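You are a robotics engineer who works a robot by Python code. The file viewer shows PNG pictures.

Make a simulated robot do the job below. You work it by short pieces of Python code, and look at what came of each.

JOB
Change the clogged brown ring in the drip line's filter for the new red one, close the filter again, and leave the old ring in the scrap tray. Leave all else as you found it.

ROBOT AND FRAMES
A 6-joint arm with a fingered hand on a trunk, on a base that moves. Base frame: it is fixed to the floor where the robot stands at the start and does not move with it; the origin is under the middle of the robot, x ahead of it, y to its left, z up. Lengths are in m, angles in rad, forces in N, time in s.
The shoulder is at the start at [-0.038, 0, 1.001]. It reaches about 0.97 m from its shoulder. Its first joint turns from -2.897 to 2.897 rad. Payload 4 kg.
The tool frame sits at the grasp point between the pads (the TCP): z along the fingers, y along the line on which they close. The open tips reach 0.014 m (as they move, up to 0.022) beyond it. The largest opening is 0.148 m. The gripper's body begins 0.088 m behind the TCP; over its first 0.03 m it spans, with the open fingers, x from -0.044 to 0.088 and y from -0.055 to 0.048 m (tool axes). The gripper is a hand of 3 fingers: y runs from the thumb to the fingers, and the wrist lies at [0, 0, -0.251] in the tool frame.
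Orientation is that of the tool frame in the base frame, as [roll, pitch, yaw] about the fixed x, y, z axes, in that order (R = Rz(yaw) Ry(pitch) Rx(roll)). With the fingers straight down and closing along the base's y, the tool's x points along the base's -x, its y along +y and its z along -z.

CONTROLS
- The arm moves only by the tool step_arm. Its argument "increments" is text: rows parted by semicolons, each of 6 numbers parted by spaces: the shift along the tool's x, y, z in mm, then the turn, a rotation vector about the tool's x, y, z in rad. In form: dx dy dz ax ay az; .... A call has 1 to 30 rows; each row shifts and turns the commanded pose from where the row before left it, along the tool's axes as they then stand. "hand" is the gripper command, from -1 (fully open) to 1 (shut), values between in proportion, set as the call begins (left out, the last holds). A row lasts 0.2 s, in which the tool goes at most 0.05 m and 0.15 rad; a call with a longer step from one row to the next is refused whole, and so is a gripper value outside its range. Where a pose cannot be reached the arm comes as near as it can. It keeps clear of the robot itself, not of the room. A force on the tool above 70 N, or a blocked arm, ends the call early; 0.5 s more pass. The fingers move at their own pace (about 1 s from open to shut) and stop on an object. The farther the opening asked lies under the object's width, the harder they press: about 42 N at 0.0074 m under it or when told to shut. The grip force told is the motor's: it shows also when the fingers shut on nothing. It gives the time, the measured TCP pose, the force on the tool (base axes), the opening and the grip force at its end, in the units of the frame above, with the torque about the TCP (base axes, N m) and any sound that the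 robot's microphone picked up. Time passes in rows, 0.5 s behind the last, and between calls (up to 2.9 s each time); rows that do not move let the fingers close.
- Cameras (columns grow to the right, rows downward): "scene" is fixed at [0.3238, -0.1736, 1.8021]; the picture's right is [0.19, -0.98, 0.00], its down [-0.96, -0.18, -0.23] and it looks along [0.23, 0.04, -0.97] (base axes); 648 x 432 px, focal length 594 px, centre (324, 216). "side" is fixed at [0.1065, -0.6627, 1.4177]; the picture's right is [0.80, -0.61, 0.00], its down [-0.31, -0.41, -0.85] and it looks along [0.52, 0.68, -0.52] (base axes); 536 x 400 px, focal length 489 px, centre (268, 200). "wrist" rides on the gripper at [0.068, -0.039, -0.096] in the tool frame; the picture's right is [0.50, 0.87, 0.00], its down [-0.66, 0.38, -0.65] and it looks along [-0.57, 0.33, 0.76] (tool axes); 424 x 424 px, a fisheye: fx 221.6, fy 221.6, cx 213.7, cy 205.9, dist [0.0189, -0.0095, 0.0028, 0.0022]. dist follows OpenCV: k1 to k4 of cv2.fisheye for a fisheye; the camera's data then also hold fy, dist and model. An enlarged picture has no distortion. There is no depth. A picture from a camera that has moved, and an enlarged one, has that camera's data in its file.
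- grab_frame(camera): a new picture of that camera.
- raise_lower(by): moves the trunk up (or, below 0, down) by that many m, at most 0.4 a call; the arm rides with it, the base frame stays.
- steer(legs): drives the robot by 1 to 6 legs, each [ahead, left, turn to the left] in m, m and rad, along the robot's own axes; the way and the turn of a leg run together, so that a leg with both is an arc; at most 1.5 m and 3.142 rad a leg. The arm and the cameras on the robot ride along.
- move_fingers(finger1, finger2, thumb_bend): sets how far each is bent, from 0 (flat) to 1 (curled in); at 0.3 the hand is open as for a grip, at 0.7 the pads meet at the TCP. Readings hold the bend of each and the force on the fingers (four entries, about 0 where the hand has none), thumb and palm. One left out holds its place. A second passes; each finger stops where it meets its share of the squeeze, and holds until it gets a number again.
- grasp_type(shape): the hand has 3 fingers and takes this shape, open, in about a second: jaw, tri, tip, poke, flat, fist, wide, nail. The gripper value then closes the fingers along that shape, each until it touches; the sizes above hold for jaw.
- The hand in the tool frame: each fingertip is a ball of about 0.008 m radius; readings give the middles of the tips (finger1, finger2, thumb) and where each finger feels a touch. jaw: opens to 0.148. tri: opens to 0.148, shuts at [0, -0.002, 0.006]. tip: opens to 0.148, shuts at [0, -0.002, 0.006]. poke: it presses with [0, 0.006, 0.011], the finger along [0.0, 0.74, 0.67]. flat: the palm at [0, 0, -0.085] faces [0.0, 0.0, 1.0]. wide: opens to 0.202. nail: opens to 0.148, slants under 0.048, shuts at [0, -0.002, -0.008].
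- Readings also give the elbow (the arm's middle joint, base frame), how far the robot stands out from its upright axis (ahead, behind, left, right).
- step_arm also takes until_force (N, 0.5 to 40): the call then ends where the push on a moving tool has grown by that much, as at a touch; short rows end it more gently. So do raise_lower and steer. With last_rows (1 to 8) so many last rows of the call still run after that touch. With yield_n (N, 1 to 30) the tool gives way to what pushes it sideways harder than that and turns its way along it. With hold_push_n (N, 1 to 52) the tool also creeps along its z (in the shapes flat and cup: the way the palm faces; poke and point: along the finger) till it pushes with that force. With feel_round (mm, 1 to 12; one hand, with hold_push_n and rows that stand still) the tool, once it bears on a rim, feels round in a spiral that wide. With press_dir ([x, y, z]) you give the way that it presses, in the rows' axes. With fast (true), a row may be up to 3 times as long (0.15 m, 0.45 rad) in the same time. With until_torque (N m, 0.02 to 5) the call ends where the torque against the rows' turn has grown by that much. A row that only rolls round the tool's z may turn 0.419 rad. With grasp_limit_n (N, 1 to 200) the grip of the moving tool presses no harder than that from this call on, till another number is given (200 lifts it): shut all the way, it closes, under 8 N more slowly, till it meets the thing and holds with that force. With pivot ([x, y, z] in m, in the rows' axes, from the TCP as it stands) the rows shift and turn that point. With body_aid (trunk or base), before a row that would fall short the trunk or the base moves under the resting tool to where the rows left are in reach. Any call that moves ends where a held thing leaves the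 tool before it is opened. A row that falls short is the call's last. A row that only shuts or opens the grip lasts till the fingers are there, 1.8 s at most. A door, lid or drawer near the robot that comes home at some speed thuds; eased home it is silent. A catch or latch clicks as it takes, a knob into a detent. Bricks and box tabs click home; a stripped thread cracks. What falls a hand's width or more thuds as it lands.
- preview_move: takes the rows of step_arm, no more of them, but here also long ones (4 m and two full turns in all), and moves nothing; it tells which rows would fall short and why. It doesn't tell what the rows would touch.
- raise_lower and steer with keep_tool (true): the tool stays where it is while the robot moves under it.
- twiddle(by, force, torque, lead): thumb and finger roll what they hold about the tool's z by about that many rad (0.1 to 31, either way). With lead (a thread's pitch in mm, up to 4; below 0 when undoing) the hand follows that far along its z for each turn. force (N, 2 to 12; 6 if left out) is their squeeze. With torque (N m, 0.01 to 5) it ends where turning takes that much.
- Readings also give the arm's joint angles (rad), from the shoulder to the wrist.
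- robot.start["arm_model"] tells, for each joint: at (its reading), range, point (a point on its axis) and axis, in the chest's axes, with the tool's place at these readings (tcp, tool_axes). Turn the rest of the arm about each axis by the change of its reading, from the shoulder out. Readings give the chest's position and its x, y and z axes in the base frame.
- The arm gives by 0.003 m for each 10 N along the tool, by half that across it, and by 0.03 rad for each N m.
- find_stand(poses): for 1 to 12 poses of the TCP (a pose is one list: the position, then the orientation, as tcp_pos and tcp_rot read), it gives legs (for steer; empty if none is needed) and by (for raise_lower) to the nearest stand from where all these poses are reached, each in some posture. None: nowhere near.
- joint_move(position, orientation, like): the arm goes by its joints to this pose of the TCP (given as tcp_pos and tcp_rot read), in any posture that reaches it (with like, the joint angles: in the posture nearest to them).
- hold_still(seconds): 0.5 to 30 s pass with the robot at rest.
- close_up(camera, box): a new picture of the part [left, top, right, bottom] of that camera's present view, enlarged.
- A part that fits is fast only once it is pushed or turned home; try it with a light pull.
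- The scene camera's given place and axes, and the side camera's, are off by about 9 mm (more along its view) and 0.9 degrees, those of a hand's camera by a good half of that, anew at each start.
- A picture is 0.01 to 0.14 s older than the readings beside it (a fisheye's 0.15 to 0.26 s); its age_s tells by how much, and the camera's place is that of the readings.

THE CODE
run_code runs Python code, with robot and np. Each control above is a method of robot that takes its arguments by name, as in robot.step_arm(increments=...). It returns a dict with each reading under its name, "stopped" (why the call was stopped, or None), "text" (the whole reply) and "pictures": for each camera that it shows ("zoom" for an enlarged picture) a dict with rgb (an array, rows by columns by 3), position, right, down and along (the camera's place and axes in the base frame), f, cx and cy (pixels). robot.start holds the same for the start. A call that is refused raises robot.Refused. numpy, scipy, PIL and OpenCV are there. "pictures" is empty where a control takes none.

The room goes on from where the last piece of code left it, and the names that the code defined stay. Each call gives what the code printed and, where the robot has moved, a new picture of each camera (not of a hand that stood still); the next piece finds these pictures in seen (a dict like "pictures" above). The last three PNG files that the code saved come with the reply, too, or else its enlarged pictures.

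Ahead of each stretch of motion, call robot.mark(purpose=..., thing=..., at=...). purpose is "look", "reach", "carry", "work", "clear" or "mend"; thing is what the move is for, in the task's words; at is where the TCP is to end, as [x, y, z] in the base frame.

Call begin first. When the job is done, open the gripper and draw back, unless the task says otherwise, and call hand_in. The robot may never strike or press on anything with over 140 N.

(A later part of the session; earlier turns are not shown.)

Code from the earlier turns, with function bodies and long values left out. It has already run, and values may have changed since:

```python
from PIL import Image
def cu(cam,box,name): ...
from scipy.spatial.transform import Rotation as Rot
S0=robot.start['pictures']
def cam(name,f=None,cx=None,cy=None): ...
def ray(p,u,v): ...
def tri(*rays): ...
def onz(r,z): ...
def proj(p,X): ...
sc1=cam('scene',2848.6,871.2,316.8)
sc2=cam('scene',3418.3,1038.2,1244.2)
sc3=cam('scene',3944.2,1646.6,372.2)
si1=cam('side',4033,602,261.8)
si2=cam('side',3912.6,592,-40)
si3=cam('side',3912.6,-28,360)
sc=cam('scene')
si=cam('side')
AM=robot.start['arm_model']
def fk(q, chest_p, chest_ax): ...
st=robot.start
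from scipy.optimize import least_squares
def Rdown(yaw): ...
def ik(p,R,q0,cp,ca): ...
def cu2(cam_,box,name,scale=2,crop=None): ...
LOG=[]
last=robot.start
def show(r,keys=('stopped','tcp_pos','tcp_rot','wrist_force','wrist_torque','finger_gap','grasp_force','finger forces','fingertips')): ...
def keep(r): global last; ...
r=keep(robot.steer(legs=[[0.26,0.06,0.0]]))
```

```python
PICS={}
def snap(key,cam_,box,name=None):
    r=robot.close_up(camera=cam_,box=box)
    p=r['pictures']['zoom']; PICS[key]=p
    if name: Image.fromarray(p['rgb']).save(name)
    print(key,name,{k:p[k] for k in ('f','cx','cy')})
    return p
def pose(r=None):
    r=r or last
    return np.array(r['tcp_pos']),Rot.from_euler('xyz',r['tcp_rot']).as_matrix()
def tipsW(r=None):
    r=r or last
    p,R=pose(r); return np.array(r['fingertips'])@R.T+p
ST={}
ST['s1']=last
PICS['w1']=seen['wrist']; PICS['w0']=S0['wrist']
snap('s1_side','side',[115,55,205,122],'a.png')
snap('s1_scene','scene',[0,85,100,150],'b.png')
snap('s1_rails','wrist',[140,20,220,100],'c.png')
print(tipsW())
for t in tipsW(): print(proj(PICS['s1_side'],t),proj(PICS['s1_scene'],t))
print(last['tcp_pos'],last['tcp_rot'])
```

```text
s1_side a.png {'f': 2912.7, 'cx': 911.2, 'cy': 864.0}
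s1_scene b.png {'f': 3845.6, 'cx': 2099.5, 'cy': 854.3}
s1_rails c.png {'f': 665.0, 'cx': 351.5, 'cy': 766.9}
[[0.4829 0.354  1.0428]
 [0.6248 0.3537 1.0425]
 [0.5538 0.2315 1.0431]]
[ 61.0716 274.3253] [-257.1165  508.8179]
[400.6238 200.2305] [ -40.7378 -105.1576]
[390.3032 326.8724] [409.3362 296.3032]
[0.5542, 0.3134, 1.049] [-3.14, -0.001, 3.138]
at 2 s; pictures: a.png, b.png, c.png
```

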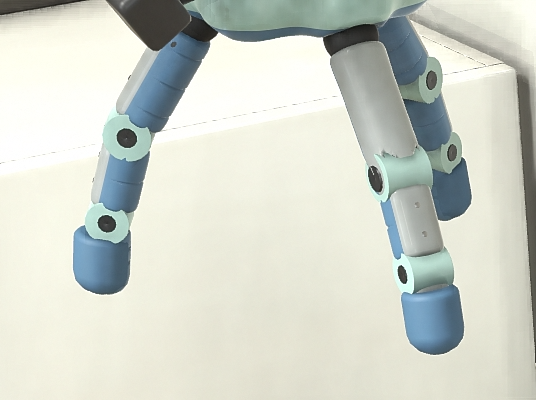

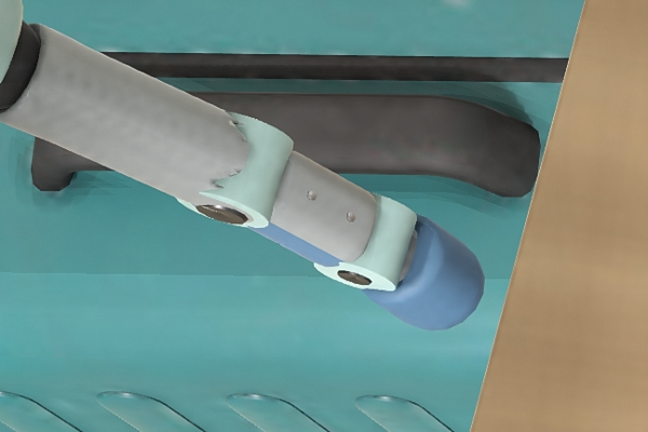

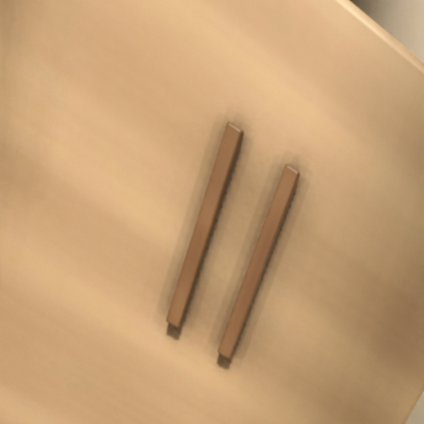

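```python
snap('s1_red','wrist',[76,175,136,235],'a.png')
snap('s1_filt','wrist',[15,0,135,80],'b.png')
snap('s1_rails_side','side',[155,185,215,230],'c.png')
for k in ['s1_red','s1_filt','s1_rails']: print({kk:v for kk,v in PICS[k].items() if kk!='rgb'})
```

```text
s1_red a.png {'f': 1207.7, 'cx': 864.5, 'cy': 217.7}
s1_filt b.png {'f': 245.3, 'cx': 525.9, 'cy': 525.9}
s1_rails_side c.png {'f': 4347.3, 'cx': 1005.8, 'cy': 133.3}
{'position': array([0.4878, 0.2748, 1.1455]), 'right': array([-0.497 ,  0.8678,  0.001 ]), 'down': array([0.6566, 0.3753, 0.6542]), 'along': array([ 0.5673,  0.3259, -0.7563]), 'f': 1207.7, 'cx': 864.5, 'cy': 217.7, 'age_s': 0.247}
{'position': array([0.4878, 0.2748, 1.1455]), 'right': array([-0.497 ,  0.8678,  0.001 ]), 'down': array([0.6566, 0.3753, 0.6542]), 'along': array([ 0.5673,  0.3259, -0.7563]), 'f': 245.3, 'cx': 525.9, 'cy': 525.9, 'age_s': 0.247}
{'position': array([0.4878, 0.2748, 1.1455]), 'right': array([-0.497 ,  0.8678,  0.001 ]), 'down': array([0.6566, 0.3753, 0.6542]), 'along': array([ 0.5673,  0.3259, -0.7563]), 'f': 665.0, 'cx': 351.5, 'cy': 766.9, 'age_s': 0.247}
at 2 s; pictures: a.png, b.png, c.png
```

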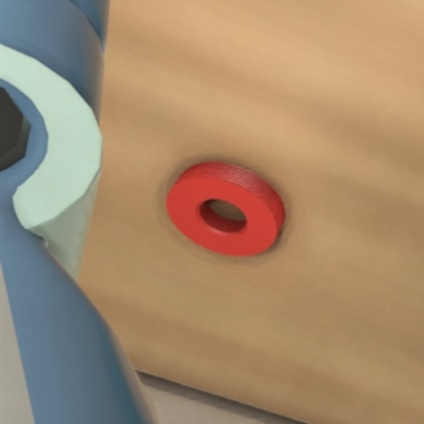

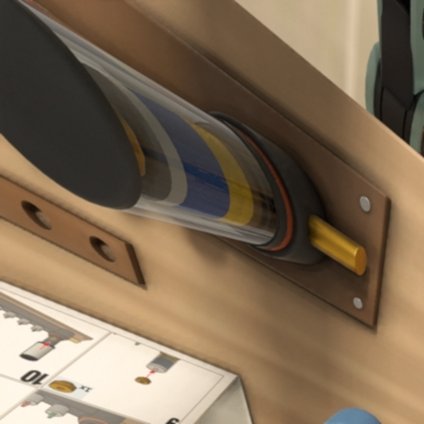

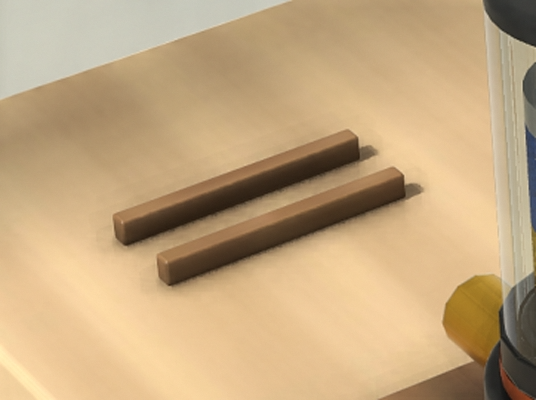

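```python
OBS=[]  # (camname, picdict, state or None, pointname or xyz, u, v, sigma_px)
def ob(cn,p,pt,u,v,s=2.0,st=None): OBS.append((cn,{k:vv for k,vv in p.items() if k!='rgb'},st,pt,u,v,s))
for p,cn,L in [
 (sc1,'scene',dict(bowl=(274,162),scrNL=(171,344),green=(537,254))),
 (sc2,'scene',dict(red=(182,124),orange=(408,309))),
 (sc3,'scene',dict(rBn=(194,338),rBf=(254,81),rAn=(284,352),rAf=(342,95))),
 (si1,'side',dict(bowl=(233,116))),(si2,'side',dict(scrNL=(21,230),green=(417,185))),(si3,'side',dict(red=(245,124),orange=(280,212))),
 (PICS['s1_rails_side'],'side',dict(rBn=(119,217),rBf=(352,134),rAn=(163,257),rAf=(397,172))),
 (PICS['s1_filt'],'wrist',dict(scrNL=(365,204))),(PICS['s1_red'],'wrist',dict(red=(223,215))),
 (PICS['s1_rails'],'wrist',dict(rAn=(235,127),rAf=(174,322),rBn=(292,169),rBf=(225,357)))]:
    for k,(u,v) in L.items(): ob(cn,p,k,u,v,3.0 if cn!='wrist' else 2.0)
T=tipsW(ST['s1'])
ob('side',PICS['s1_side'],T[0],102,268,4); ob('side',PICS['s1_side'],T[2],434,326,4); ob('side',PICS['s1_side'],T[1],445,196,5)
ob('scene',PICS['s1_scene'],T[2],441,287,6)
T0=tipsW(robot.start)
ob('side',sc and si,T0[0],15,135,1.2); ob('side',si,T0[2],77,150,1.2); ob('side',si,T0[1],92,119,1.2); ob('scene',sc,T0[2],56,321,1.2)
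ob('wrist',PICS['w1'],T[2],82,132,2.5);ob('wrist',PICS['w1'],T[0],344,134,2.5);ob('wrist',PICS['w1'],T[1],211,267,1.5)
ob('wrist',PICS['w0'],'red',109,265,1.0)
def camfix(p,x,cn):
    B=np.array([p['right'],p['down'],p['along']]).T
    U,_,Vt=np.linalg.svd(B);B=U@Vt
    pos=np.array(p['position'])+B@x[:3]
    B2=B@Rot.from_rotvec(x[3:]).as_matrix()
    q=dict(p);q.update(position=pos,right=B2[:,0],down=B2[:,1],along=B2[:,2]);return q
def projg(p,X):
    d=np.array(X)-p['position']
    c=np.array([d@p['right'],d@p['down'],d@p['along']])
    if p.get('model')=='fisheye':
        rr=np.hypot(c[0],c[1]);th=np.arctan2(rr,c[2]);k=p['dist']
        td=th*(1+k[0]*th**2+k[1]*th**4+k[2]*th**6+k[3]*th**8)
        return np.array([p['cx']+p['f']*td*c[0]/rr,p['cy']+p['f']*td*c[1]/rr])
    return np.array([p['cx']+p['f']*c[0]/c[2],p['cy']+p['f']*c[1]/c[2]])
PTS=dict(bowl=[0.539,0.055,0.95],scrNL=[0.5,0.11,0.81],green=[0.54,-0.02,0.88],red=[0.88,0.21,0.8],orange=[0.81,0.12,0.83],rAn=[0.5,0.22,0.8],rAf=[0.57,0.22,0.8],rBn=[0.5,0.24,0.8],rBf=[0.57,0.24,0.8])
CX={c:np.zeros(6) for c in ('scene','side','wrist')}
EXTRA=[]
def BA(verbose=True):
    names=list(PTS); cs=list(CX)
    x0=np.r_[np.concatenate([CX[c] for c in cs]),np.concatenate([PTS[n] for n in names])]
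    def unpack(x): return {c:x[6*i:6*i+6] for i,c in enumerate(cs)},{n:x[18+3*i:21+3*i] for i,n in enumerate(names)}
    def f(x):
        C,P=unpack(x);r=[]
        for cn,p,st,pt,u,v,s in OBS:
            X=P[pt] if isinstance(pt,str) else pt
            r+=list((projg(camfix(p,C[cn],cn),X)-[u,v])/s)
        for c in cs:
            k=0.55 if c=='wrist' else 1
            r+=list(C[c][:3]/(np.array([0.005,0.005,0.009])*k))+list(C[c][3:]/(0.011*k))
        for e in EXTRA: r+=list(np.atleast_1d(e(P)))
        return np.array(r)
    s=least_squares(f,x0,loss='soft_l1',f_scale=2,x_scale=0.01)
    C,P=unpack(s.x);CX.update(C);PTS.update(P)
    sd=np.sqrt(np.diag(np.linalg.inv(s.jac.T@s.jac)))
    if verbose:
        for c in cs: print(c,CX[c])
        for i,n in enumerate(names): print(n,PTS[n],sd[18+3*i:21+3*i]*1000)
        r=s.fun
        for i,o in enumerate(OBS):
            if np.hypot(*r[2*i:2*i+2])>2: print('big',o[0],o[3],o[4:6],r[2*i:2*i+2]*o[6])
EXTRA.append(lambda P:[(P['rAn'][2]-P[k][2])/0.0003 for k in ('rAf','rBn','rBf')]+[(P['red'][2]-P['rAn'][2]-0.001)/0.002])
BA()
def fx(p):
    cn='wrist' if abs(p['position'][2]-1.8021)>1e-3 and abs(p['position'][2]-1.4177)>1e-3 else ('scene' if p['position'][2]>1.7 else 'side')
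    return camfix(p,CX[cn],cn)
```

```text
scene [-0.0018  0.0031 -0.0056 -0.0053 -0.0035  0.0127]
side [-0.0027 -0.0013 -0.0057 -0.0027 -0.0088 -0.0099]
wrist [ 0.0018 -0.001  -0.0042 -0.0071  0.0035 -0.0074]
bowl [0.5314 0.0607 0.949 ] [1.4057 1.7235 2.0605]
scrNL [0.4937 0.1205 0.8069] [1.3518 1.6581 2.1052]
green [ 0.5322 -0.0152  0.8817] [1.634  1.9211 2.4539]
red [0.87   0.2157 0.8018] [2.7145 1.9233 2.4209]
orange [0.8019 0.119  0.8349] [2.6083 2.2018 2.9467]
rAn [0.4923 0.2283 0.8012] [1.1831 1.5023 1.9403]
rAf [0.5628 0.2301 0.8012] [1.3139 1.5033 1.9523]
rBn [0.4918 0.2524 0.8013] [1.1724 1.531  1.9499]
rBf [0.563  0.2546 0.8012] [1.3173 1.5407 1.9553]
at 2 s; pictures: none, as the robot has not moved
```

```python
YAW=np.pi/2+0.03
def hv(gap): return float(np.clip(1-gap/0.074,-1,1))
def rows_from(p0,R0,poses):
    out=[];p,R=p0,R0
    for q,Q in poses:
        d=R.T@(q-p)*1000; a=Rot.from_matrix(R.T@Q).as_rotvec()
        out.append(' '.join(f'{x:.3f}' for x in d)+' '+' '.join(f'{x:.5f}' for x in a)); p,R=q,Q
    return out
def path(p0,R0,wps,R1,v=0.2,acc=0.5,blend=0.03,w=0.6,rot_span=(0,1)):
    P=[np.array(p0,float)]+[np.array(x,float) for x in wps]
    pts=[P[0]]
    for i in range(1,len(P)-1):
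        a,b,c=P[i-1],P[i],P[i+1]
        bl=blend[i-1] if hasattr(blend,'__len__') else blend
        la=min(bl,np.linalg.norm(b-a)*(0.5 if i>1 else 1));lc=min(bl,np.linalg.norm(c-b)*(0.5 if i<len(P)-2 else 1))
        s=b+(a-b)/np.linalg.norm(a-b)*la;e=b+(c-b)/np.linalg.norm(c-b)*lc
        for t in np.linspace(0,1,15): pts.append((1-t)**2*s+2*t*(1-t)*b+t*t*e)
    pts.append(P[-1]);pts=np.array(pts)
    s=np.r_[0,np.cumsum(np.linalg.norm(np.diff(pts,axis=0),axis=1)+1e-12)];L=s[-1]
    rv=Rot.from_matrix(R0.T@R1).as_rotvec();ang=np.linalg.norm(rv)
    if ang>1e-3: v=min(v,w*max(L,1e-6)*(rot_span[1]-rot_span[0])/ang)
    v=min(v,np.sqrt(L*acc)); ta=max(v/acc,0.2) ; T=L/v+ta
    n=max(1,int(np.ceil(T/0.2)))
    tt=np.linspace(0,T,400); vv=np.minimum(1,np.minimum(tt,T-tt)/ta); ss=np.cumsum(vv);ss=(ss-ss[0])/(ss[-1]-ss[0])
    out=[]
    for k in range(1,n+1):
        u=np.interp(k/n*T,tt,ss)
        q=np.array([np.interp(u*L,s,pts[:,j]) for j in range(3)])
        ur=np.clip((u-rot_span[0])/(rot_span[1]-rot_span[0]),0,1)
        out.append((q,R0@Rot.from_rotvec(rv*ur).as_matrix()))
    return out
ZERO='0 0 0 0 0 0'
def go(wps,R1=None,gap=None,v=0.2,acc=0.5,blend=0.03,w=0.6,rot_span=(0,1),pre=0,post=0,start=None,preview=False,**kw):
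    p0,R0=start or pose()
    if np.ndim(wps)==1: wps=[wps]
    R1=Rdown(YAW) if R1 is None else R1
    rows=[ZERO]*pre+rows_from(p0,R0,path(p0,R0,wps,R1,v,acc,blend,w,rot_span))+[ZERO]*post
    assert len(rows)<=30,len(rows)
    if preview: return print(len(rows),robot.preview_move(increments='; '.join(rows))['text'])
    if gap is not None: kw['hand']=hv(gap)
    r=keep(robot.step_arm(increments='; '.join(rows),**kw)); print(len(rows),'rows',end=' ');show(r); return r
robot.mark(purpose='reach',thing="the filter's bowl",at=[0.5314,0.0607,0.99])
r=keep(robot.grasp_type(shape='tip')); show(r)
go([[0.5314,0.0607,1.035],[0.5314,0.0607,0.99]],blend=0.04,rot_span=(0,0.92),preview=True)
r=go([[0.5314,0.0607,1.035],[0.5314,0.0607,0.99]],blend=0.04,gap=0.085,rot_span=(0,0.92),w=0.7)
print(r['text'])
```

```text
stopped: None | tcp_pos: [0.5544, 0.3134, 1.0491] | tcp_rot: [-3.14, -0.001, 3.138] | wrist_force: [0.1, 0.0, -0.7] | wrist_torque: [0.02, 0.02, 0.03] | finger_gap: 0.148 | grasp_force: 0.0 | finger forces: [0.1, 0.0, 0.0, 0.1, 0.0, 0.0] | fingertips: [[0.0714, 0.0404, 0.0062], [-0.0705, 0.0406, 0.0064], [0.0001, -0.0819, 0.006]]
15 every row is in reach
fingertips at the last pose, as now bent (base frame): [[0.57, 0.133, 0.984], [0.575, -0.009, 0.984], [0.45, 0.058, 0.984]]
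14 rows stopped: None | tcp_pos: [0.5313, 0.0603, 0.9889] | tcp_rot: [3.137, 0.002, 1.598] | wrist_force: [0.3, 0.1, -0.1] | wrist_torque: [0.02, 0.02, 0.0] | finger_gap: 0.0841 | grasp_force: 0.1 | finger forces: [0.0, 0.0, 0.0, 0.0, 0.0, 0.0] | fingertips: [[0.0431, 0.0253, 0.0049], [-0.0423, 0.0247, 0.0051], [-0.0006, -0.0498, 0.0063]]
time_s: 6.3
tcp_pos: [0.5313, 0.0603, 0.9889]
tcp_rot: [3.137, 0.002, 1.598]
wrist_force: [0.3, 0.1, -0.1]
wrist_torque: [0.02, 0.02, 0.0]
finger_gap: 0.0841
grasp_force: 0.1
shape: tip
bend: [0.47, 0.47, 0.47]
finger forces: [0.0, 0.0, 0.0, 0.0, 0.0, 0.0]
fingertips: [[0.0431, 0.0253, 0.0049], [-0.0423, 0.0247, 0.0051], [-0.0006, -0.0498, 0.0063]]
joint angles: [-0.016, -0.318, 0.0, 2.204, -0.005, 1.054, -0.012]
elbow: [0.2096, 0.057, 1.3777]
joints allow a turn about the tool's z of: [2.967, -2.967]
trunk travel left (down, up): [-0.15, 0.167]
robot x, y, heading: [0.2561, 0.0596, -0.003]
stands out: [0.326, 0.316, 0.354, 0.26]
chest position: [0.1892, 0.0576, 1.0071]
chest axes: [[0.9806, -0.0031, -0.1961], [0.0032, 1.0, 0.0], [0.1961, -0.0006, 0.9806]]
at 6 s; pictures: scene, wrist, side
```

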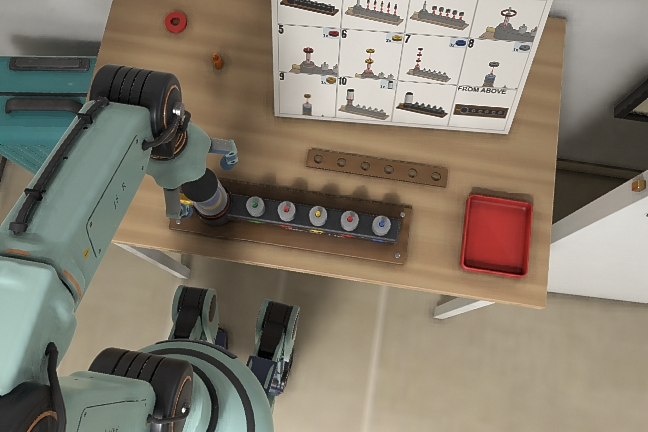

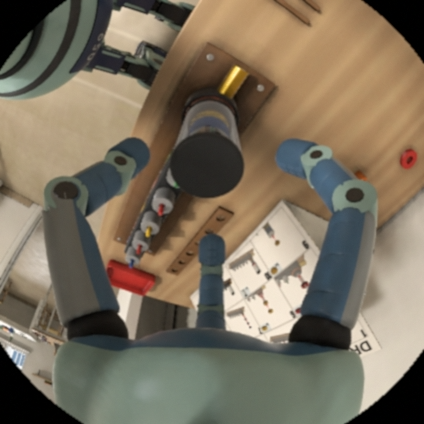

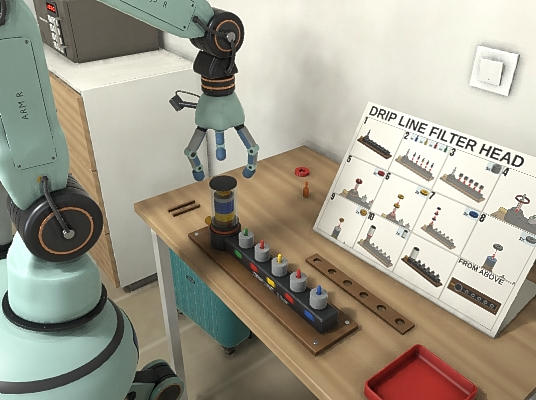

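```python
ST['s2']=last; PICS['w2']=seen['wrist']
snap('s2_side','side',[175,130,275,205],'a.png')
snap('s2_bowl','wrist',[150,40,290,205],'b.png')
snap('s2_scene','scene',[150,130,260,230],'c.png')
for t in tipsW(): print(proj(fx(PICS['s2_side']),t),proj(fx(PICS['s2_scene']),t),projg(fx(PICS['w2']),t))
for k in ['bowl','scrNL']: print(k,proj(fx(PICS['s2_bowl']),PTS[k]))
print(projg(fx(PICS['w2']),PTS['red']))
```

```text
s2_side a.png {'f': 2608.4, 'cx': 497.3, 'cy': 373.3}
s2_bowl b.png {'f': 440.7, 'cx': 194.2, 'cy': 425.6}
s2_scene c.png {'f': 2563.7, 'cx': 838.1, 'cy': 371.5}
[247.8067 134.1751] [169.2305 114.681 ] [287.6029 157.9903]
[379.0465 219.128 ] [417.1852 151.5626] [210.4002 243.1545]
[137.8051 239.9802] [252.8989 347.8495] [133.3115 156.3524]
bowl [188.3981 337.4699]
scrNL [189.8199  65.8927]
[409.1535 156.2648]
at 6 s; pictures: a.png, b.png, c.png
```

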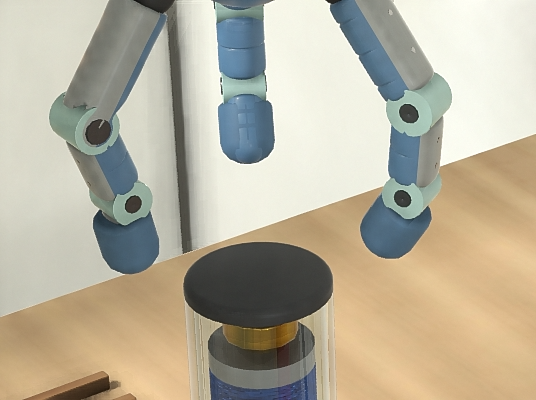

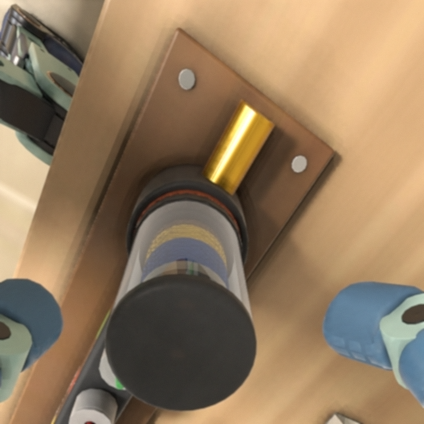

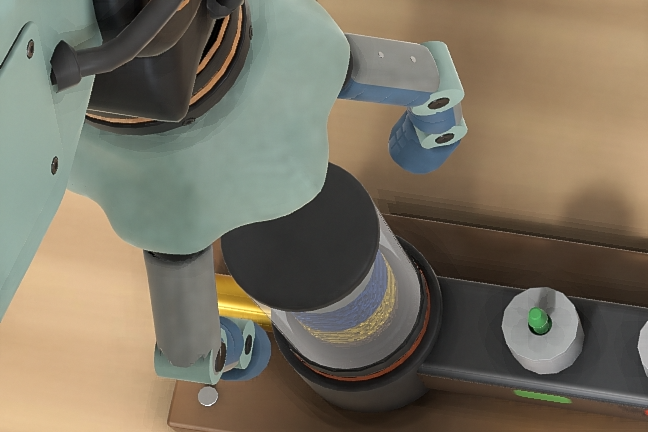

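```python
snap('s2_red','wrist',[394,143,424,173],'a.png')
snap('s2_rails','wrist',[265,0,335,45],'b.png')
snap('s2_tips','wrist',[90,110,330,280],'c.png')
```

```text
s2_red a.png {'f': 1154.6, 'cx': -1215.6, 'cy': 567.9}
s2_rails b.png {'f': 660.8, 'cx': -182.7, 'cy': 1017.3}
s2_tips c.png {'f': 329.7, 'cx': 219.9, 'cy': 233.1}
at 6 s; pictures: a.png, b.png, c.png
```

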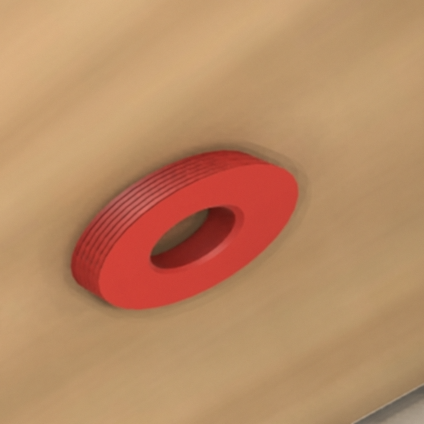

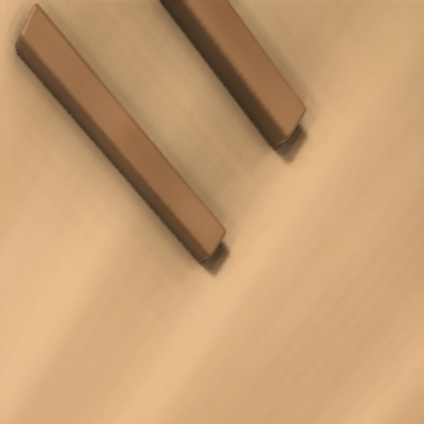

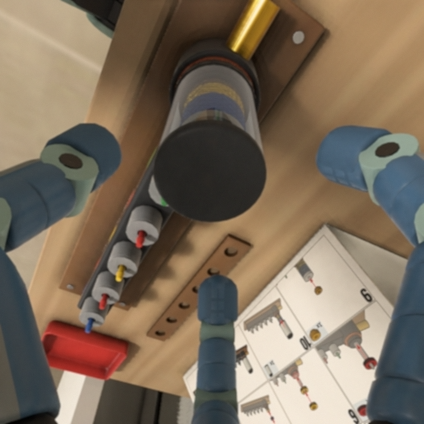

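```python
PTS['scrFL']=[0.57,0.12,0.807]
ob('wrist',PICS['s2_bowl'],'bowl',181,346,3);ob('wrist',PICS['s2_bowl'],'scrNL',186,79,1);ob('wrist',PICS['s2_bowl'],'scrFL',299,163,1)
ob('wrist',PICS['s1_filt'],'scrFL',358,302,1.5)
ob('wrist',PICS['s2_red'],'red',198,237,3)
ob('wrist',PICS['s2_rails'],'rAn',28,22,3);ob('wrist',PICS['s2_rails'],'rAf',218,243,3);ob('wrist',PICS['s2_rails'],'rBf',298,120,3)
ob('scene',PICS['s2_scene'],'scrNL',208,396,1.5)
ob('side',PICS['s2_side'],'bowl',258,277,2)
T=tipsW(ST['s2'])
# visual tip centres lie ~2 mm outward of the readings
def tipsV(st,out=0.002):
    p,R=pose(st);t=np.array(st['fingertips']);rad=t.copy();rad[:,2]=0;rad/=np.linalg.norm(rad,axis=1)[:,None]
    return (t+rad*out)@R.T+p
TV=tipsV(ST['s2'])
for t,uv in zip(TV,[(247,138),(388,233),(131,248)]): ob('side',PICS['s2_side'],t,*uv,3)
ob('scene',PICS['s2_scene'],TV[1],416,148,4);ob('scene',PICS['s2_scene'],TV[2],245,353,4)
for t,uv in zip(TV,[(343,154),(217,294),(94,152)]): ob('wrist',PICS['s2_tips'],t,*uv,4)
EXTRA.append(lambda P:(P['scrFL'][2]-P['scrNL'][2])/0.0003)
BA()
```

```text
scene [-0.0021  0.0016 -0.0088 -0.0075 -0.0005  0.012 ]
side [-0.0041 -0.0068 -0.0051 -0.0058 -0.0075 -0.0139]
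wrist [ 0.0029  0.     -0.0061 -0.0002 -0.0054 -0.0136]
bowl [0.5297 0.0582 0.9535] [0.7049 0.8397 0.9827]
scrNL [0.4921 0.1166 0.8119] [0.5302 0.4792 1.3214]
green [ 0.5305 -0.0182  0.8871] [1.1194 1.3578 1.7494]
red [0.8671 0.2118 0.8061] [1.9568 1.3393 1.6605]
orange [0.7989 0.1153 0.8401] [2.0178 1.7707 2.2948]
rAn [0.4909 0.2248 0.8049] [0.5282 0.4553 1.3369]
rAf [0.5614 0.2264 0.8049] [0.7276 0.5961 1.3525]
rBn [0.4906 0.2487 0.805 ] [0.6079 0.6283 1.3541]
rBf [0.5614 0.251  0.8049] [0.7402 0.6255 1.3588]
scrFL [0.5638 0.1181 0.8119] [0.804  0.6418 1.3515]
big wrist [0.4829 0.354  1.0428] (344, 134) [-5.7069  0.5044]
big side [0.5582 0.017  0.984 ] (388, 233) [-2.9877 -6.1506]
at 6 s; pictures: none, as the robot has not moved
```

```python
robot.mark(purpose='reach',thing="the filter's bowl",at=[0.530,0.0585,0.934])
r=go([0.530,0.0585,0.934],v=0.1)
r=keep(robot.step_arm(increments=ZERO,hand=1,grasp_limit_n=25));print(r['text'])
def circ(r=None):
    t=tipsW(r);A=np.c_[2*t[:,:2],np.ones(3)];b=(t[:,:2]**2).sum(1);s=np.linalg.solve(A,b)
    return np.r_[s[:2],t[:,2].mean()],np.sqrt(s[2]+s[0]**2+s[1]**2)
print(circ(),tipsW())
ST['s3']=last
snap('s3_side','side',[175,160,275,245],'a.png');
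```

```text
4 rows stopped: None | tcp_pos: [0.5308, 0.0587, 0.935] | tcp_rot: [-3.139, -0.003, 1.606] | wrist_force: [-0.7, -1.2, -0.3] | wrist_torque: [0.03, 0.03, -0.03] | finger_gap: 0.0841 | grasp_force: 0.0 | finger forces: [0.0, 0.0, 0.0, 0.0, 0.0, 0.0] | fingertips: [[0.0431, 0.0253, 0.0049], [-0.0423, 0.0247, 0.0051], [-0.0006, -0.0498, 0.0063]]
time_s: 9.4
tcp_pos: [0.5308, 0.0589, 0.9353]
tcp_rot: [-3.139, -0.003, 1.606]
wrist_force: [-0.3, 1.5, 0.5]
mean force: [-0.2, 0.04, -0.05]
wrist_torque: [0.04, 0.04, -0.01]
finger_gap: 0.0524
grasp_force: 14.2
shape: tip
bend: [0.58, 0.54, 0.56]
finger forces: [1.3, 0.1, 0.1, 0.1, 0.7, 0.1]
fingertips: [[0.0268, 0.0152, 0.0053], [-0.0321, 0.0183, 0.0055], [-0.0003, -0.0348, 0.0057]]
touch: [[0.0207, 0.0136, 0.0053], -, [-0.0008, -0.0275, 0.0061]]
joint angles: [-0.007, -0.241, 0.0, 2.306, 0.002, 0.881, -0.031]
elbow: [0.2405, 0.057, 1.3749]
joints allow a turn about the tool's z of: [2.967, -2.967]
trunk travel left (down, up): [-0.15, 0.167]
robot x, y, heading: [0.2561, 0.0597, -0.003]
stands out: [0.323, 0.316, 0.354, 0.26]
chest position: [0.1891, 0.0578, 1.0071]
chest axes: [[0.9806, -0.0031, -0.196], [0.0032, 1.0, -0.0001], [0.196, -0.0005, 0.9806]]
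(array([0.5302, 0.0553, 0.9298]), np.float64(0.03427123797762993)) [[0.545  0.0862 0.93  ]
 [0.5502 0.0275 0.9297]
 [0.496  0.0574 0.9297]]
s3_side a.png {'f': 2301.5, 'cx': 470.4, 'cy': 188.2}
at 9 s; pictures: scene, wrist, side, a.png
```

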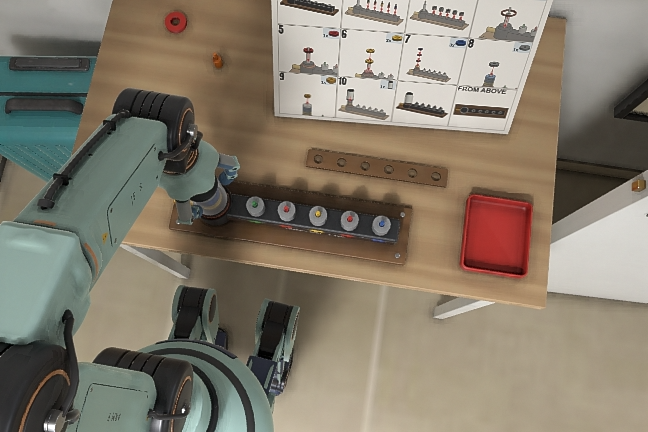

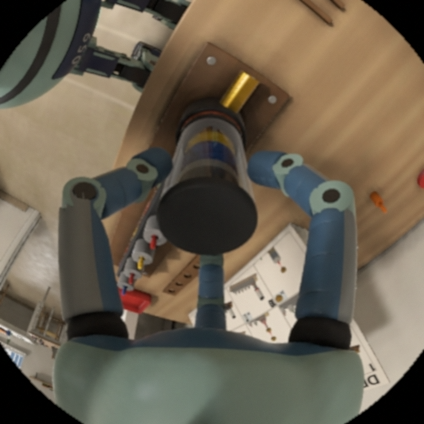

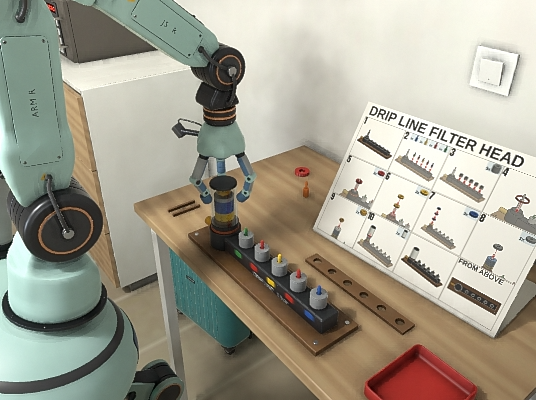

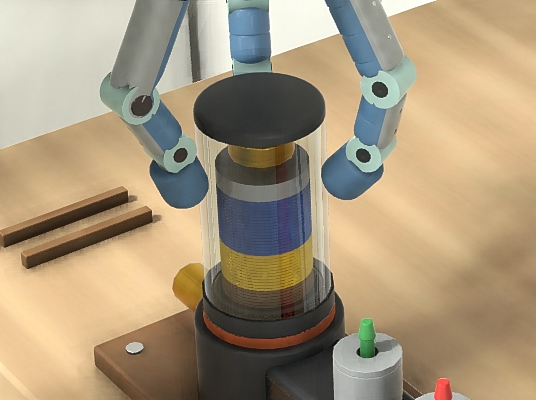

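```python
r=keep(robot.hold_still(seconds=0.5));print(r['text']);print(circ(),tipsW())
snap('s3_w','wrist',[130,90,300,270],'a.png');
```

```text
time_s: 9.9
tcp_pos: [0.5305, 0.0592, 0.9345]
tcp_rot: [-3.139, -0.001, 1.606]
wrist_force: [-0.8, 1.3, -0.4]
mean force: [-0.55, 1.66, 0.44]
wrist_torque: [-0.03, 0.02, -0.04]
finger_gap: 0.0506
grasp_force: 24.9
shape: tip
bend: [0.59, 0.56, 0.56]
finger forces: [19.5, 20.7, 0.1, 0.0, 22.2, 0.0]
fingertips: [[0.0247, 0.0136, 0.0051], [-0.0286, 0.0174, 0.0046], [0.0011, -0.0318, 0.0057]]
touch: [[0.0202, 0.0132, 0.0052], [-0.026, 0.0141, 0.005], [-0.0014, -0.028, 0.0047]]
joint angles: [-0.009, -0.241, 0.0, 2.307, 0.002, 0.88, -0.028]
elbow: [0.2405, 0.057, 1.3749]
trunk travel left (down, up): [-0.15, 0.167]
robot x, y, heading: [0.2561, 0.0597, -0.003]
stands out: [0.323, 0.316, 0.354, 0.26]
chest position: [0.1891, 0.0579, 1.0071]
chest axes: [[0.9806, -0.0031, -0.196], [0.0032, 1.0, -0.0002], [0.196, -0.0004, 0.9806]]
(array([0.5298, 0.0561, 0.9294]), np.float64(0.03130797798371652)) [[0.5432 0.0844 0.9294]
 [0.5489 0.0312 0.9298]
 [0.4987 0.0592 0.9289]]
s3_w a.png {'f': 460.8, 'cx': 208.3, 'cy': 279.5}
at 10 s; pictures: scene, wrist, side, a.png
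```

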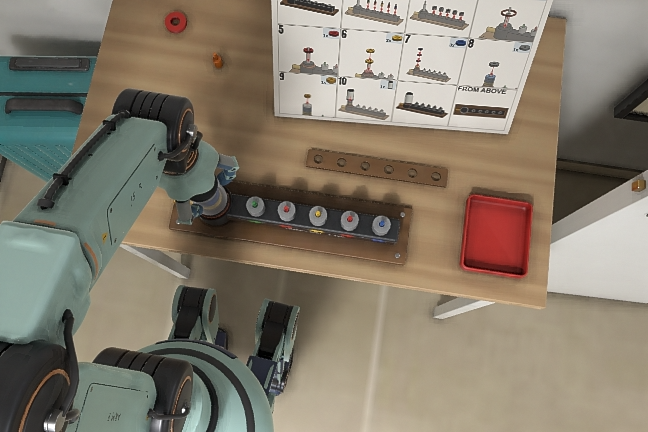

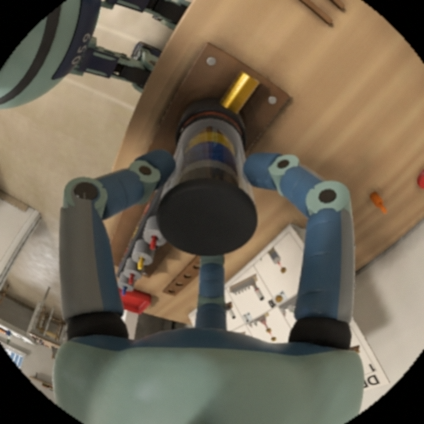

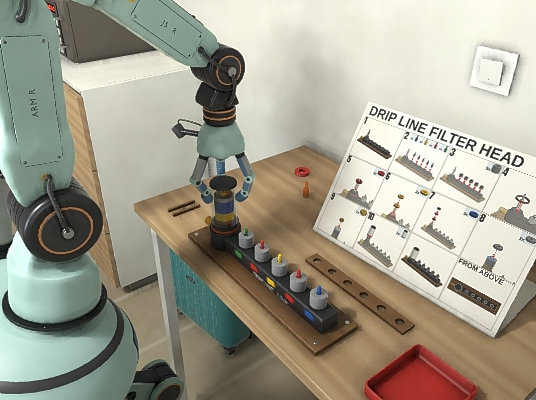

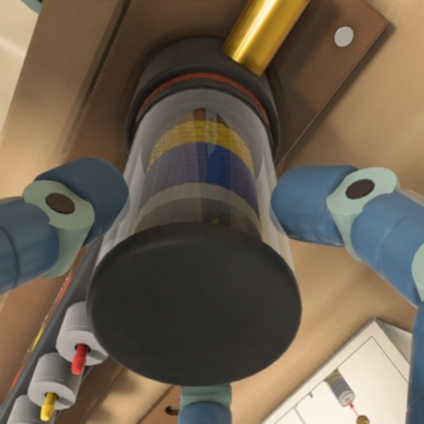

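```python
BOWL_GRIP=last
robot.mark(purpose='work',thing="the filter's bowl",at=[0.5305,0.0592,0.9505])
r=keep(robot.step_arm(increments='; '.join(['0 0 -2 0 0 0']*8),until_force=15));print(r['text']);print(circ())
snap('s4_side','side',[175,160,275,245],'a.png');
```

```text
time_s: 11.4
tcp_pos: [0.5303, 0.0608, 0.9352]
tcp_rot: [-3.139, -0.001, 1.606]
wrist_force: [-1.4, 1.6, 0.3]
wrist_torque: [-0.05, 0.0, -0.01]
finger_gap: 0.0506
grasp_force: 25.0
shape: tip
bend: [0.59, 0.56, 0.56]
finger forces: [19.8, 22.1, 0.0, 0.1, 22.7, 0.1]
fingertips: [[0.0247, 0.0136, 0.0051], [-0.0286, 0.0174, 0.0046], [0.0011, -0.0318, 0.0057]]
touch: [[0.0193, 0.013, 0.0048], [-0.0258, 0.0144, 0.0049], [0.0004, -0.0278, 0.0053]]
joint angles: [-0.01, -0.241, 0.0, 2.307, 0.0, 0.88, -0.026]
elbow: [0.2405, 0.057, 1.3749]
joints allow a turn about the tool's z of: [2.967, -2.967]
trunk travel left (down, up): [-0.15, 0.167]
robot x, y, heading: [0.2561, 0.0596, -0.003]
stands out: [0.323, 0.316, 0.354, 0.26]
chest position: [0.1892, 0.0578, 1.0072]
chest axes: [[0.9806, -0.0032, -0.1961], [0.0032, 1.0, -0.0001], [0.1961, -0.0005, 0.9806]]
stopped in row 5: the force on the tool changed by as much as was asked; the commanded pose now lies on the row's line, as far along as the tool got
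(array([0.5296, 0.0577, 0.9301]), np.float64(0.03130797798371638))
s4_side a.png {'f': 2301.5, 'cx': 470.4, 'cy': 188.2}
at 11 s; pictures: scene, wrist, side, a.png
```

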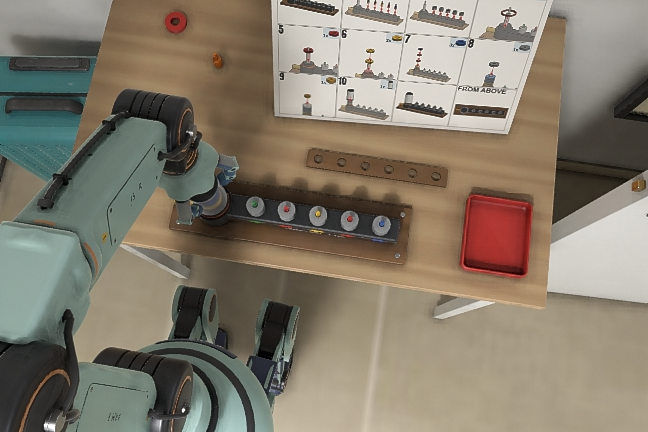

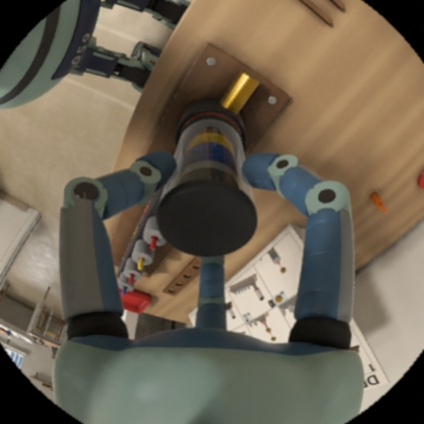

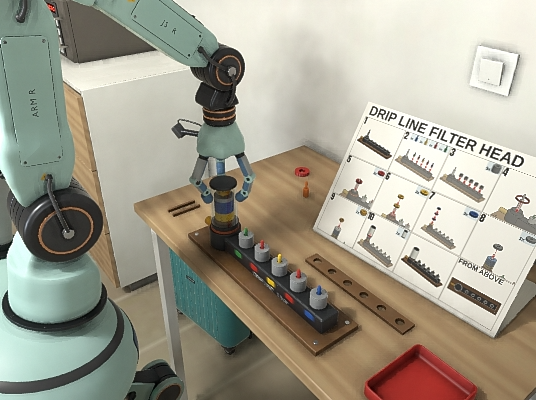

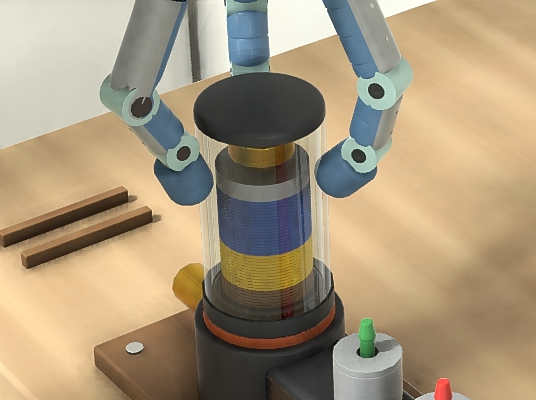

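```python
def circT(r=None):
    t=np.array((r or last)['fingertips']);A=np.c_[2*t[:,:2],np.ones(3)];b=(t[:,:2]**2).sum(1);s=np.linalg.solve(A,b)
    return np.r_[s[:2],t[:,2].mean()]
pv=circT();print(pv)
robot.mark(purpose='work',thing="the filter's bowl",at=[0.5303,0.059,0.9352])
r=keep(robot.step_arm(increments='; '.join(['0 0 0 0 0 -0.06']*3+['0 0 0 0 0 -0.1']*5),until_torque=0.9,pivot=[float(pv[0]),float(pv[1]),0.0]));print(r['text']);print(circ())
snap('s5_side','side',[175,160,275,245],'a.png');
```

```text
[-0.0031 -0.0008  0.0051]
time_s: 13.3
tcp_pos: [0.5268, 0.0606, 0.9348]
tcp_rot: [-3.141, -0.001, 2.283]
wrist_force: [-2.0, 3.3, 1.0]
wrist_torque: [0.0, -0.03, -0.07]
finger_gap: 0.0506
grasp_force: 25.2
shape: tip
bend: [0.59, 0.56, 0.56]
finger forces: [21.5, 22.6, 0.1, 0.0, 22.6, 0.1]
fingertips: [[0.0247, 0.0136, 0.0051], [-0.0286, 0.0174, 0.0046], [0.0011, -0.0318, 0.0057]]
touch: [[0.0204, 0.0124, 0.006], [-0.0261, 0.0153, 0.0041], [-0.0012, -0.0268, 0.0045]]
joint angles: [-0.007, -0.25, 0.0, 2.316, 0.0, 0.878, -0.707]
elbow: [0.2404, 0.0561, 1.3765]
joints allow a turn about the tool's z of: [3.665, -2.269]
trunk travel left (down, up): [-0.15, 0.167]
robot x, y, heading: [0.2561, 0.0596, -0.003]
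stands out: [0.342, 0.316, 0.354, 0.26]
chest position: [0.1891, 0.0579, 1.0071]
chest axes: [[0.9806, -0.0032, -0.196], [0.0032, 1.0, -0.0003], [0.196, -0.0003, 0.9806]]
(array([0.5282, 0.0577, 0.9297]), np.float64(0.03130741006151771))
s5_side a.png {'f': 2301.5, 'cx': 470.4, 'cy': 188.2}
at 13 s; pictures: scene, wrist, side, a.png
```

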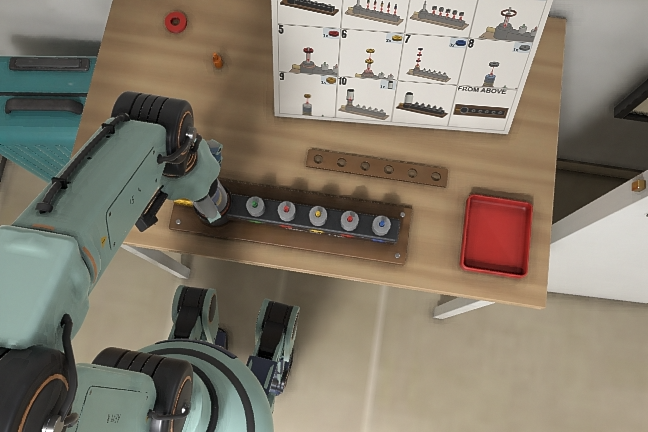

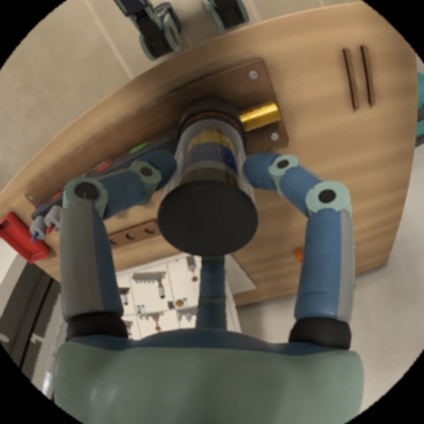

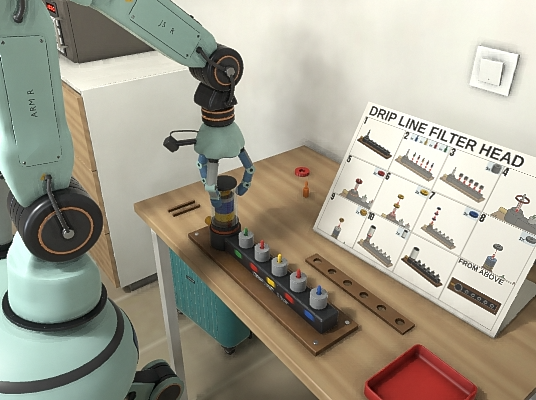

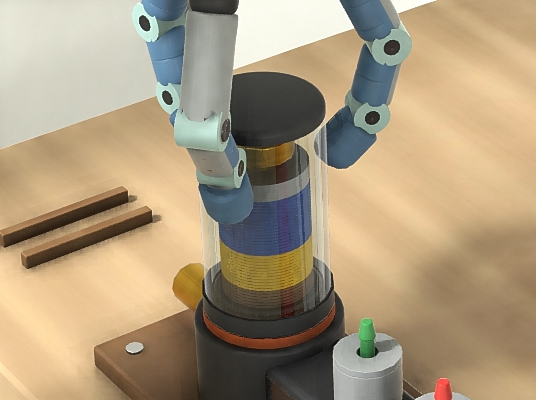

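```python
from scipy import ndimage as ndi
def shift(a,b,box):
    l,t,r_,bt=box
    A=a[t:bt,l:r_].astype(float);A=(A-A.mean((0,1)))/A.std()
    def f(s):
        B=np.stack([ndi.shift(b[t-8:bt+8,l-8:r_+8,c].astype(float),(-s[1],-s[0]),order=3)[8:-8,8:-8] for c in range(3)],-1)
        B=(B-B.mean((0,1)))/B.std();return (A-B).ravel()
    return least_squares(f,[0.1,0.1],diff_step=None,x_scale=1).x
for k0,k1 in [('s3_side','s4_side'),('s4_side','s5_side')]:
    a=PICS[k0]['rgb'];b=PICS[k1]['rgb']
    print(k0,k1,'top',shift(a,b,(275,68,312,100)),'top front',shift(a,b,(255,130,310,148)),'collar',shift(a,b,(215,322,320,342)),'gasket low',shift(a,b,(215,341,320,356)),'green',shift(a,b,(350,312,385,362)))
snap('s5_low','side',[205,215,250,249],'a.png');
a=PICS['s4_side']['rgb'];b=PICS['s5_side']['rgb']
Image.fromarray(np.hstack([a[280:370,190:350],b[280:370,190:350]])).resize((1280,360),Image.BICUBIC).save('b.png')
```

```text
s3_side s4_side top [-0.0045 -0.0057] top front [ 0.0277 -0.0037] collar [ 0.0967 -0.0077] gasket low [ 0.0342 -0.0026] green [-0.0069 -0.0073]
s4_side s5_side top [-0.5951 -0.8337] top front [-0.387  -0.4808] collar [0.4512 0.2969] gasket low [-0.1652 -0.0191] green [-0.0006  0.0056]
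s5_low a.png {'f': 5753.8, 'cx': 744.5, 'cy': -176.5}
at 13 s; pictures: a.png, b.png
```

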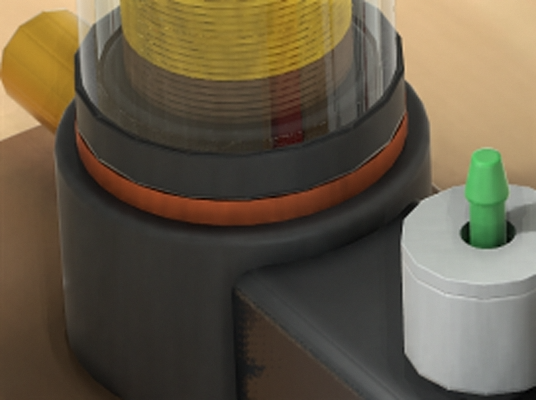

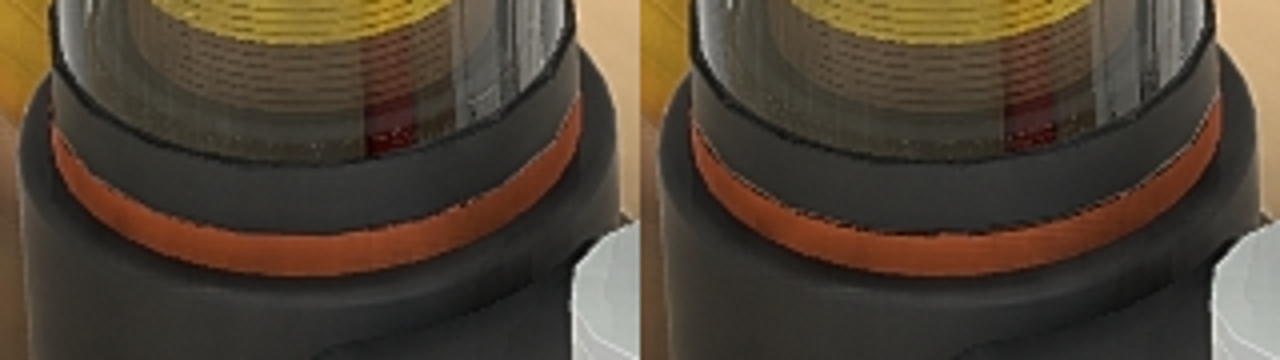

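```python
robot.mark(purpose='work',thing="the filter's bowl",at=[0.5293,0.0575,0.942])
r=keep(robot.step_arm(increments=f'{ZERO}; -1.5 -0.4 0 0 0 0; -1.5 -0.4 0 0 0 0',hand=hv(0.060)));show(r)
r=keep(robot.twiddle(by=-12.5,force=10,lead=-3));print(r['text']);print(circ(),circT())
snap('s6_side','side',[175,160,275,245],'a.png');
```

```text
stopped: None | tcp_pos: [0.5288, 0.056, 0.9346] | tcp_rot: [3.14, 0.0, 2.285] | wrist_force: [0.0, 1.0, 0.1] | wrist_torque: [0.02, 0.01, 0.03] | finger_gap: 0.0583 | grasp_force: 0.2 | finger forces: [1.0, 0.0, 0.1, 0.0, 0.0, 0.0] | fingertips: [[0.0301, 0.0171, 0.0057], [-0.0311, 0.0196, 0.0047], [-0.0003, -0.036, 0.0039]]
time_s: 74.2
tcp_pos: [0.5298, 0.0562, 0.9404]
tcp_rot: [-3.13, -0.005, 2.211]
wrist_force: [0.0, 0.4, -0.5]
mean force: [0.2, 0.03, -0.07]
wrist_torque: [-0.01, 0.0, -0.02]
finger_gap: 0.0655
grasp_force: 0.0
shape: tip
bend: [0.52, 0.52, 0.52]
finger forces: [0.0, 0.1, 0.0, 0.1, 0.0, 0.0]
fingertips: [[0.0354, 0.0196, 0.0059], [-0.0348, 0.0204, 0.0056], [0.0002, -0.0409, 0.0058]]
joint angles: [0.002, -0.248, 0.0, 2.293, -0.003, 0.911, -0.641]
elbow: [0.2381, 0.0593, 1.3733]
trunk travel left (down, up): [-0.15, 0.167]
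robot x, y, heading: [0.2561, 0.0596, -0.003]
stands out: [0.345, 0.316, 0.354, 0.26]
chest position: [0.1892, 0.0577, 1.0071]
chest axes: [[0.9806, -0.0031, -0.196], [0.0032, 1.0, 0.0], [0.196, -0.0006, 0.9806]]
fingers rolled: -12.497
strokes: 6
(array([0.5294, 0.056 , 0.9346]), np.float64(0.04056585622605263)) [ 0.0001 -0.0003  0.0058]
s6_side a.png {'f': 2301.5, 'cx': 470.4, 'cy': 188.2}
at 74 s; pictures: scene, wrist, side, a.png
```

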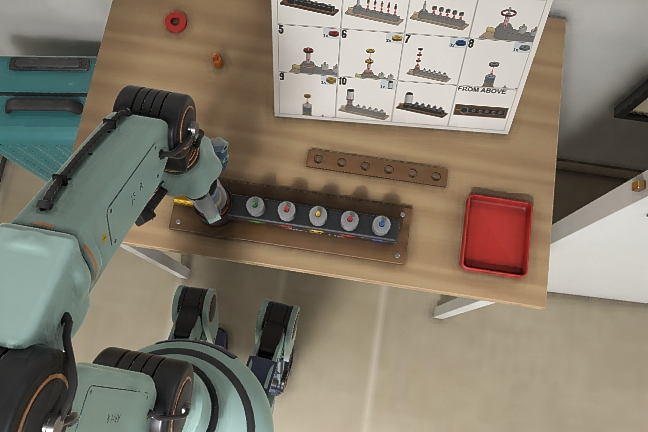

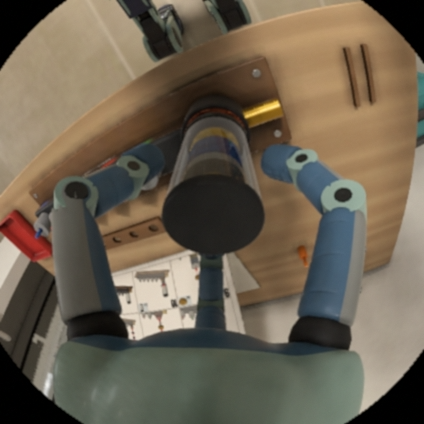

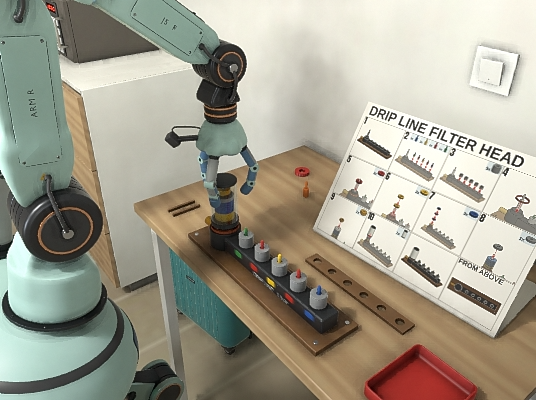

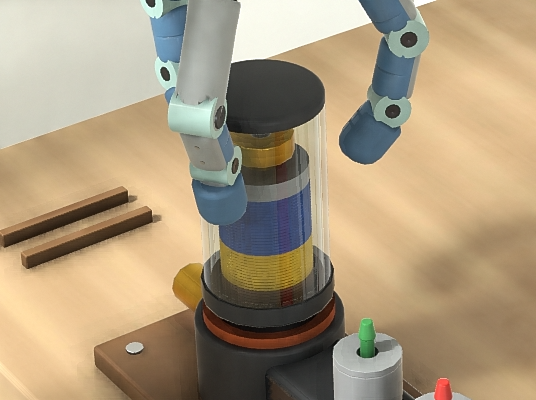

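```python
r=keep(robot.twiddle(by=-6.3,force=10,lead=-3));print(r['text']);print(circ(),circT())
snap('s7_side','side',[175,160,275,245],'a.png');
```

```text
time_s: 109.5
tcp_pos: [0.5286, 0.0566, 0.9419]
tcp_rot: [-3.117, -0.003, 2.237]
wrist_force: [-0.4, 0.8, -0.5]
mean force: [0.32, -0.27, -0.1]
wrist_torque: [0.03, -0.01, 0.02]
finger_gap: 0.0628
grasp_force: 0.1
shape: tip
bend: [0.53, 0.53, 0.53]
finger forces: [0.0, 0.0, 0.0, 0.0, 0.1, 0.0]
fingertips: [[0.0339, 0.0199, 0.0056], [-0.0341, 0.0199, 0.0062], [-0.0001, -0.0391, 0.0063]]
joint angles: [-0.01, -0.243, 0.0, 2.285, -0.021, 0.925, -0.644]
elbow: [0.2367, 0.0548, 1.3786]
trunk travel left (down, up): [-0.15, 0.167]
robot x, y, heading: [0.2561, 0.0596, -0.003]
stands out: [0.346, 0.316, 0.354, 0.26]
chest position: [0.1892, 0.0577, 1.0071]
chest axes: [[0.9806, -0.0031, -0.196], [0.0032, 1.0, 0.0], [0.196, -0.0006, 0.9806]]
fingers rolled: -6.301
strokes: 4
(array([0.5287, 0.0566, 0.9359]), np.float64(0.039293331292596656)) [-0.0001  0.0002  0.006 ]
s7_side a.png {'f': 2301.5, 'cx': 470.4, 'cy': 188.2}
at 110 s; pictures: scene, wrist, side, a.png
```

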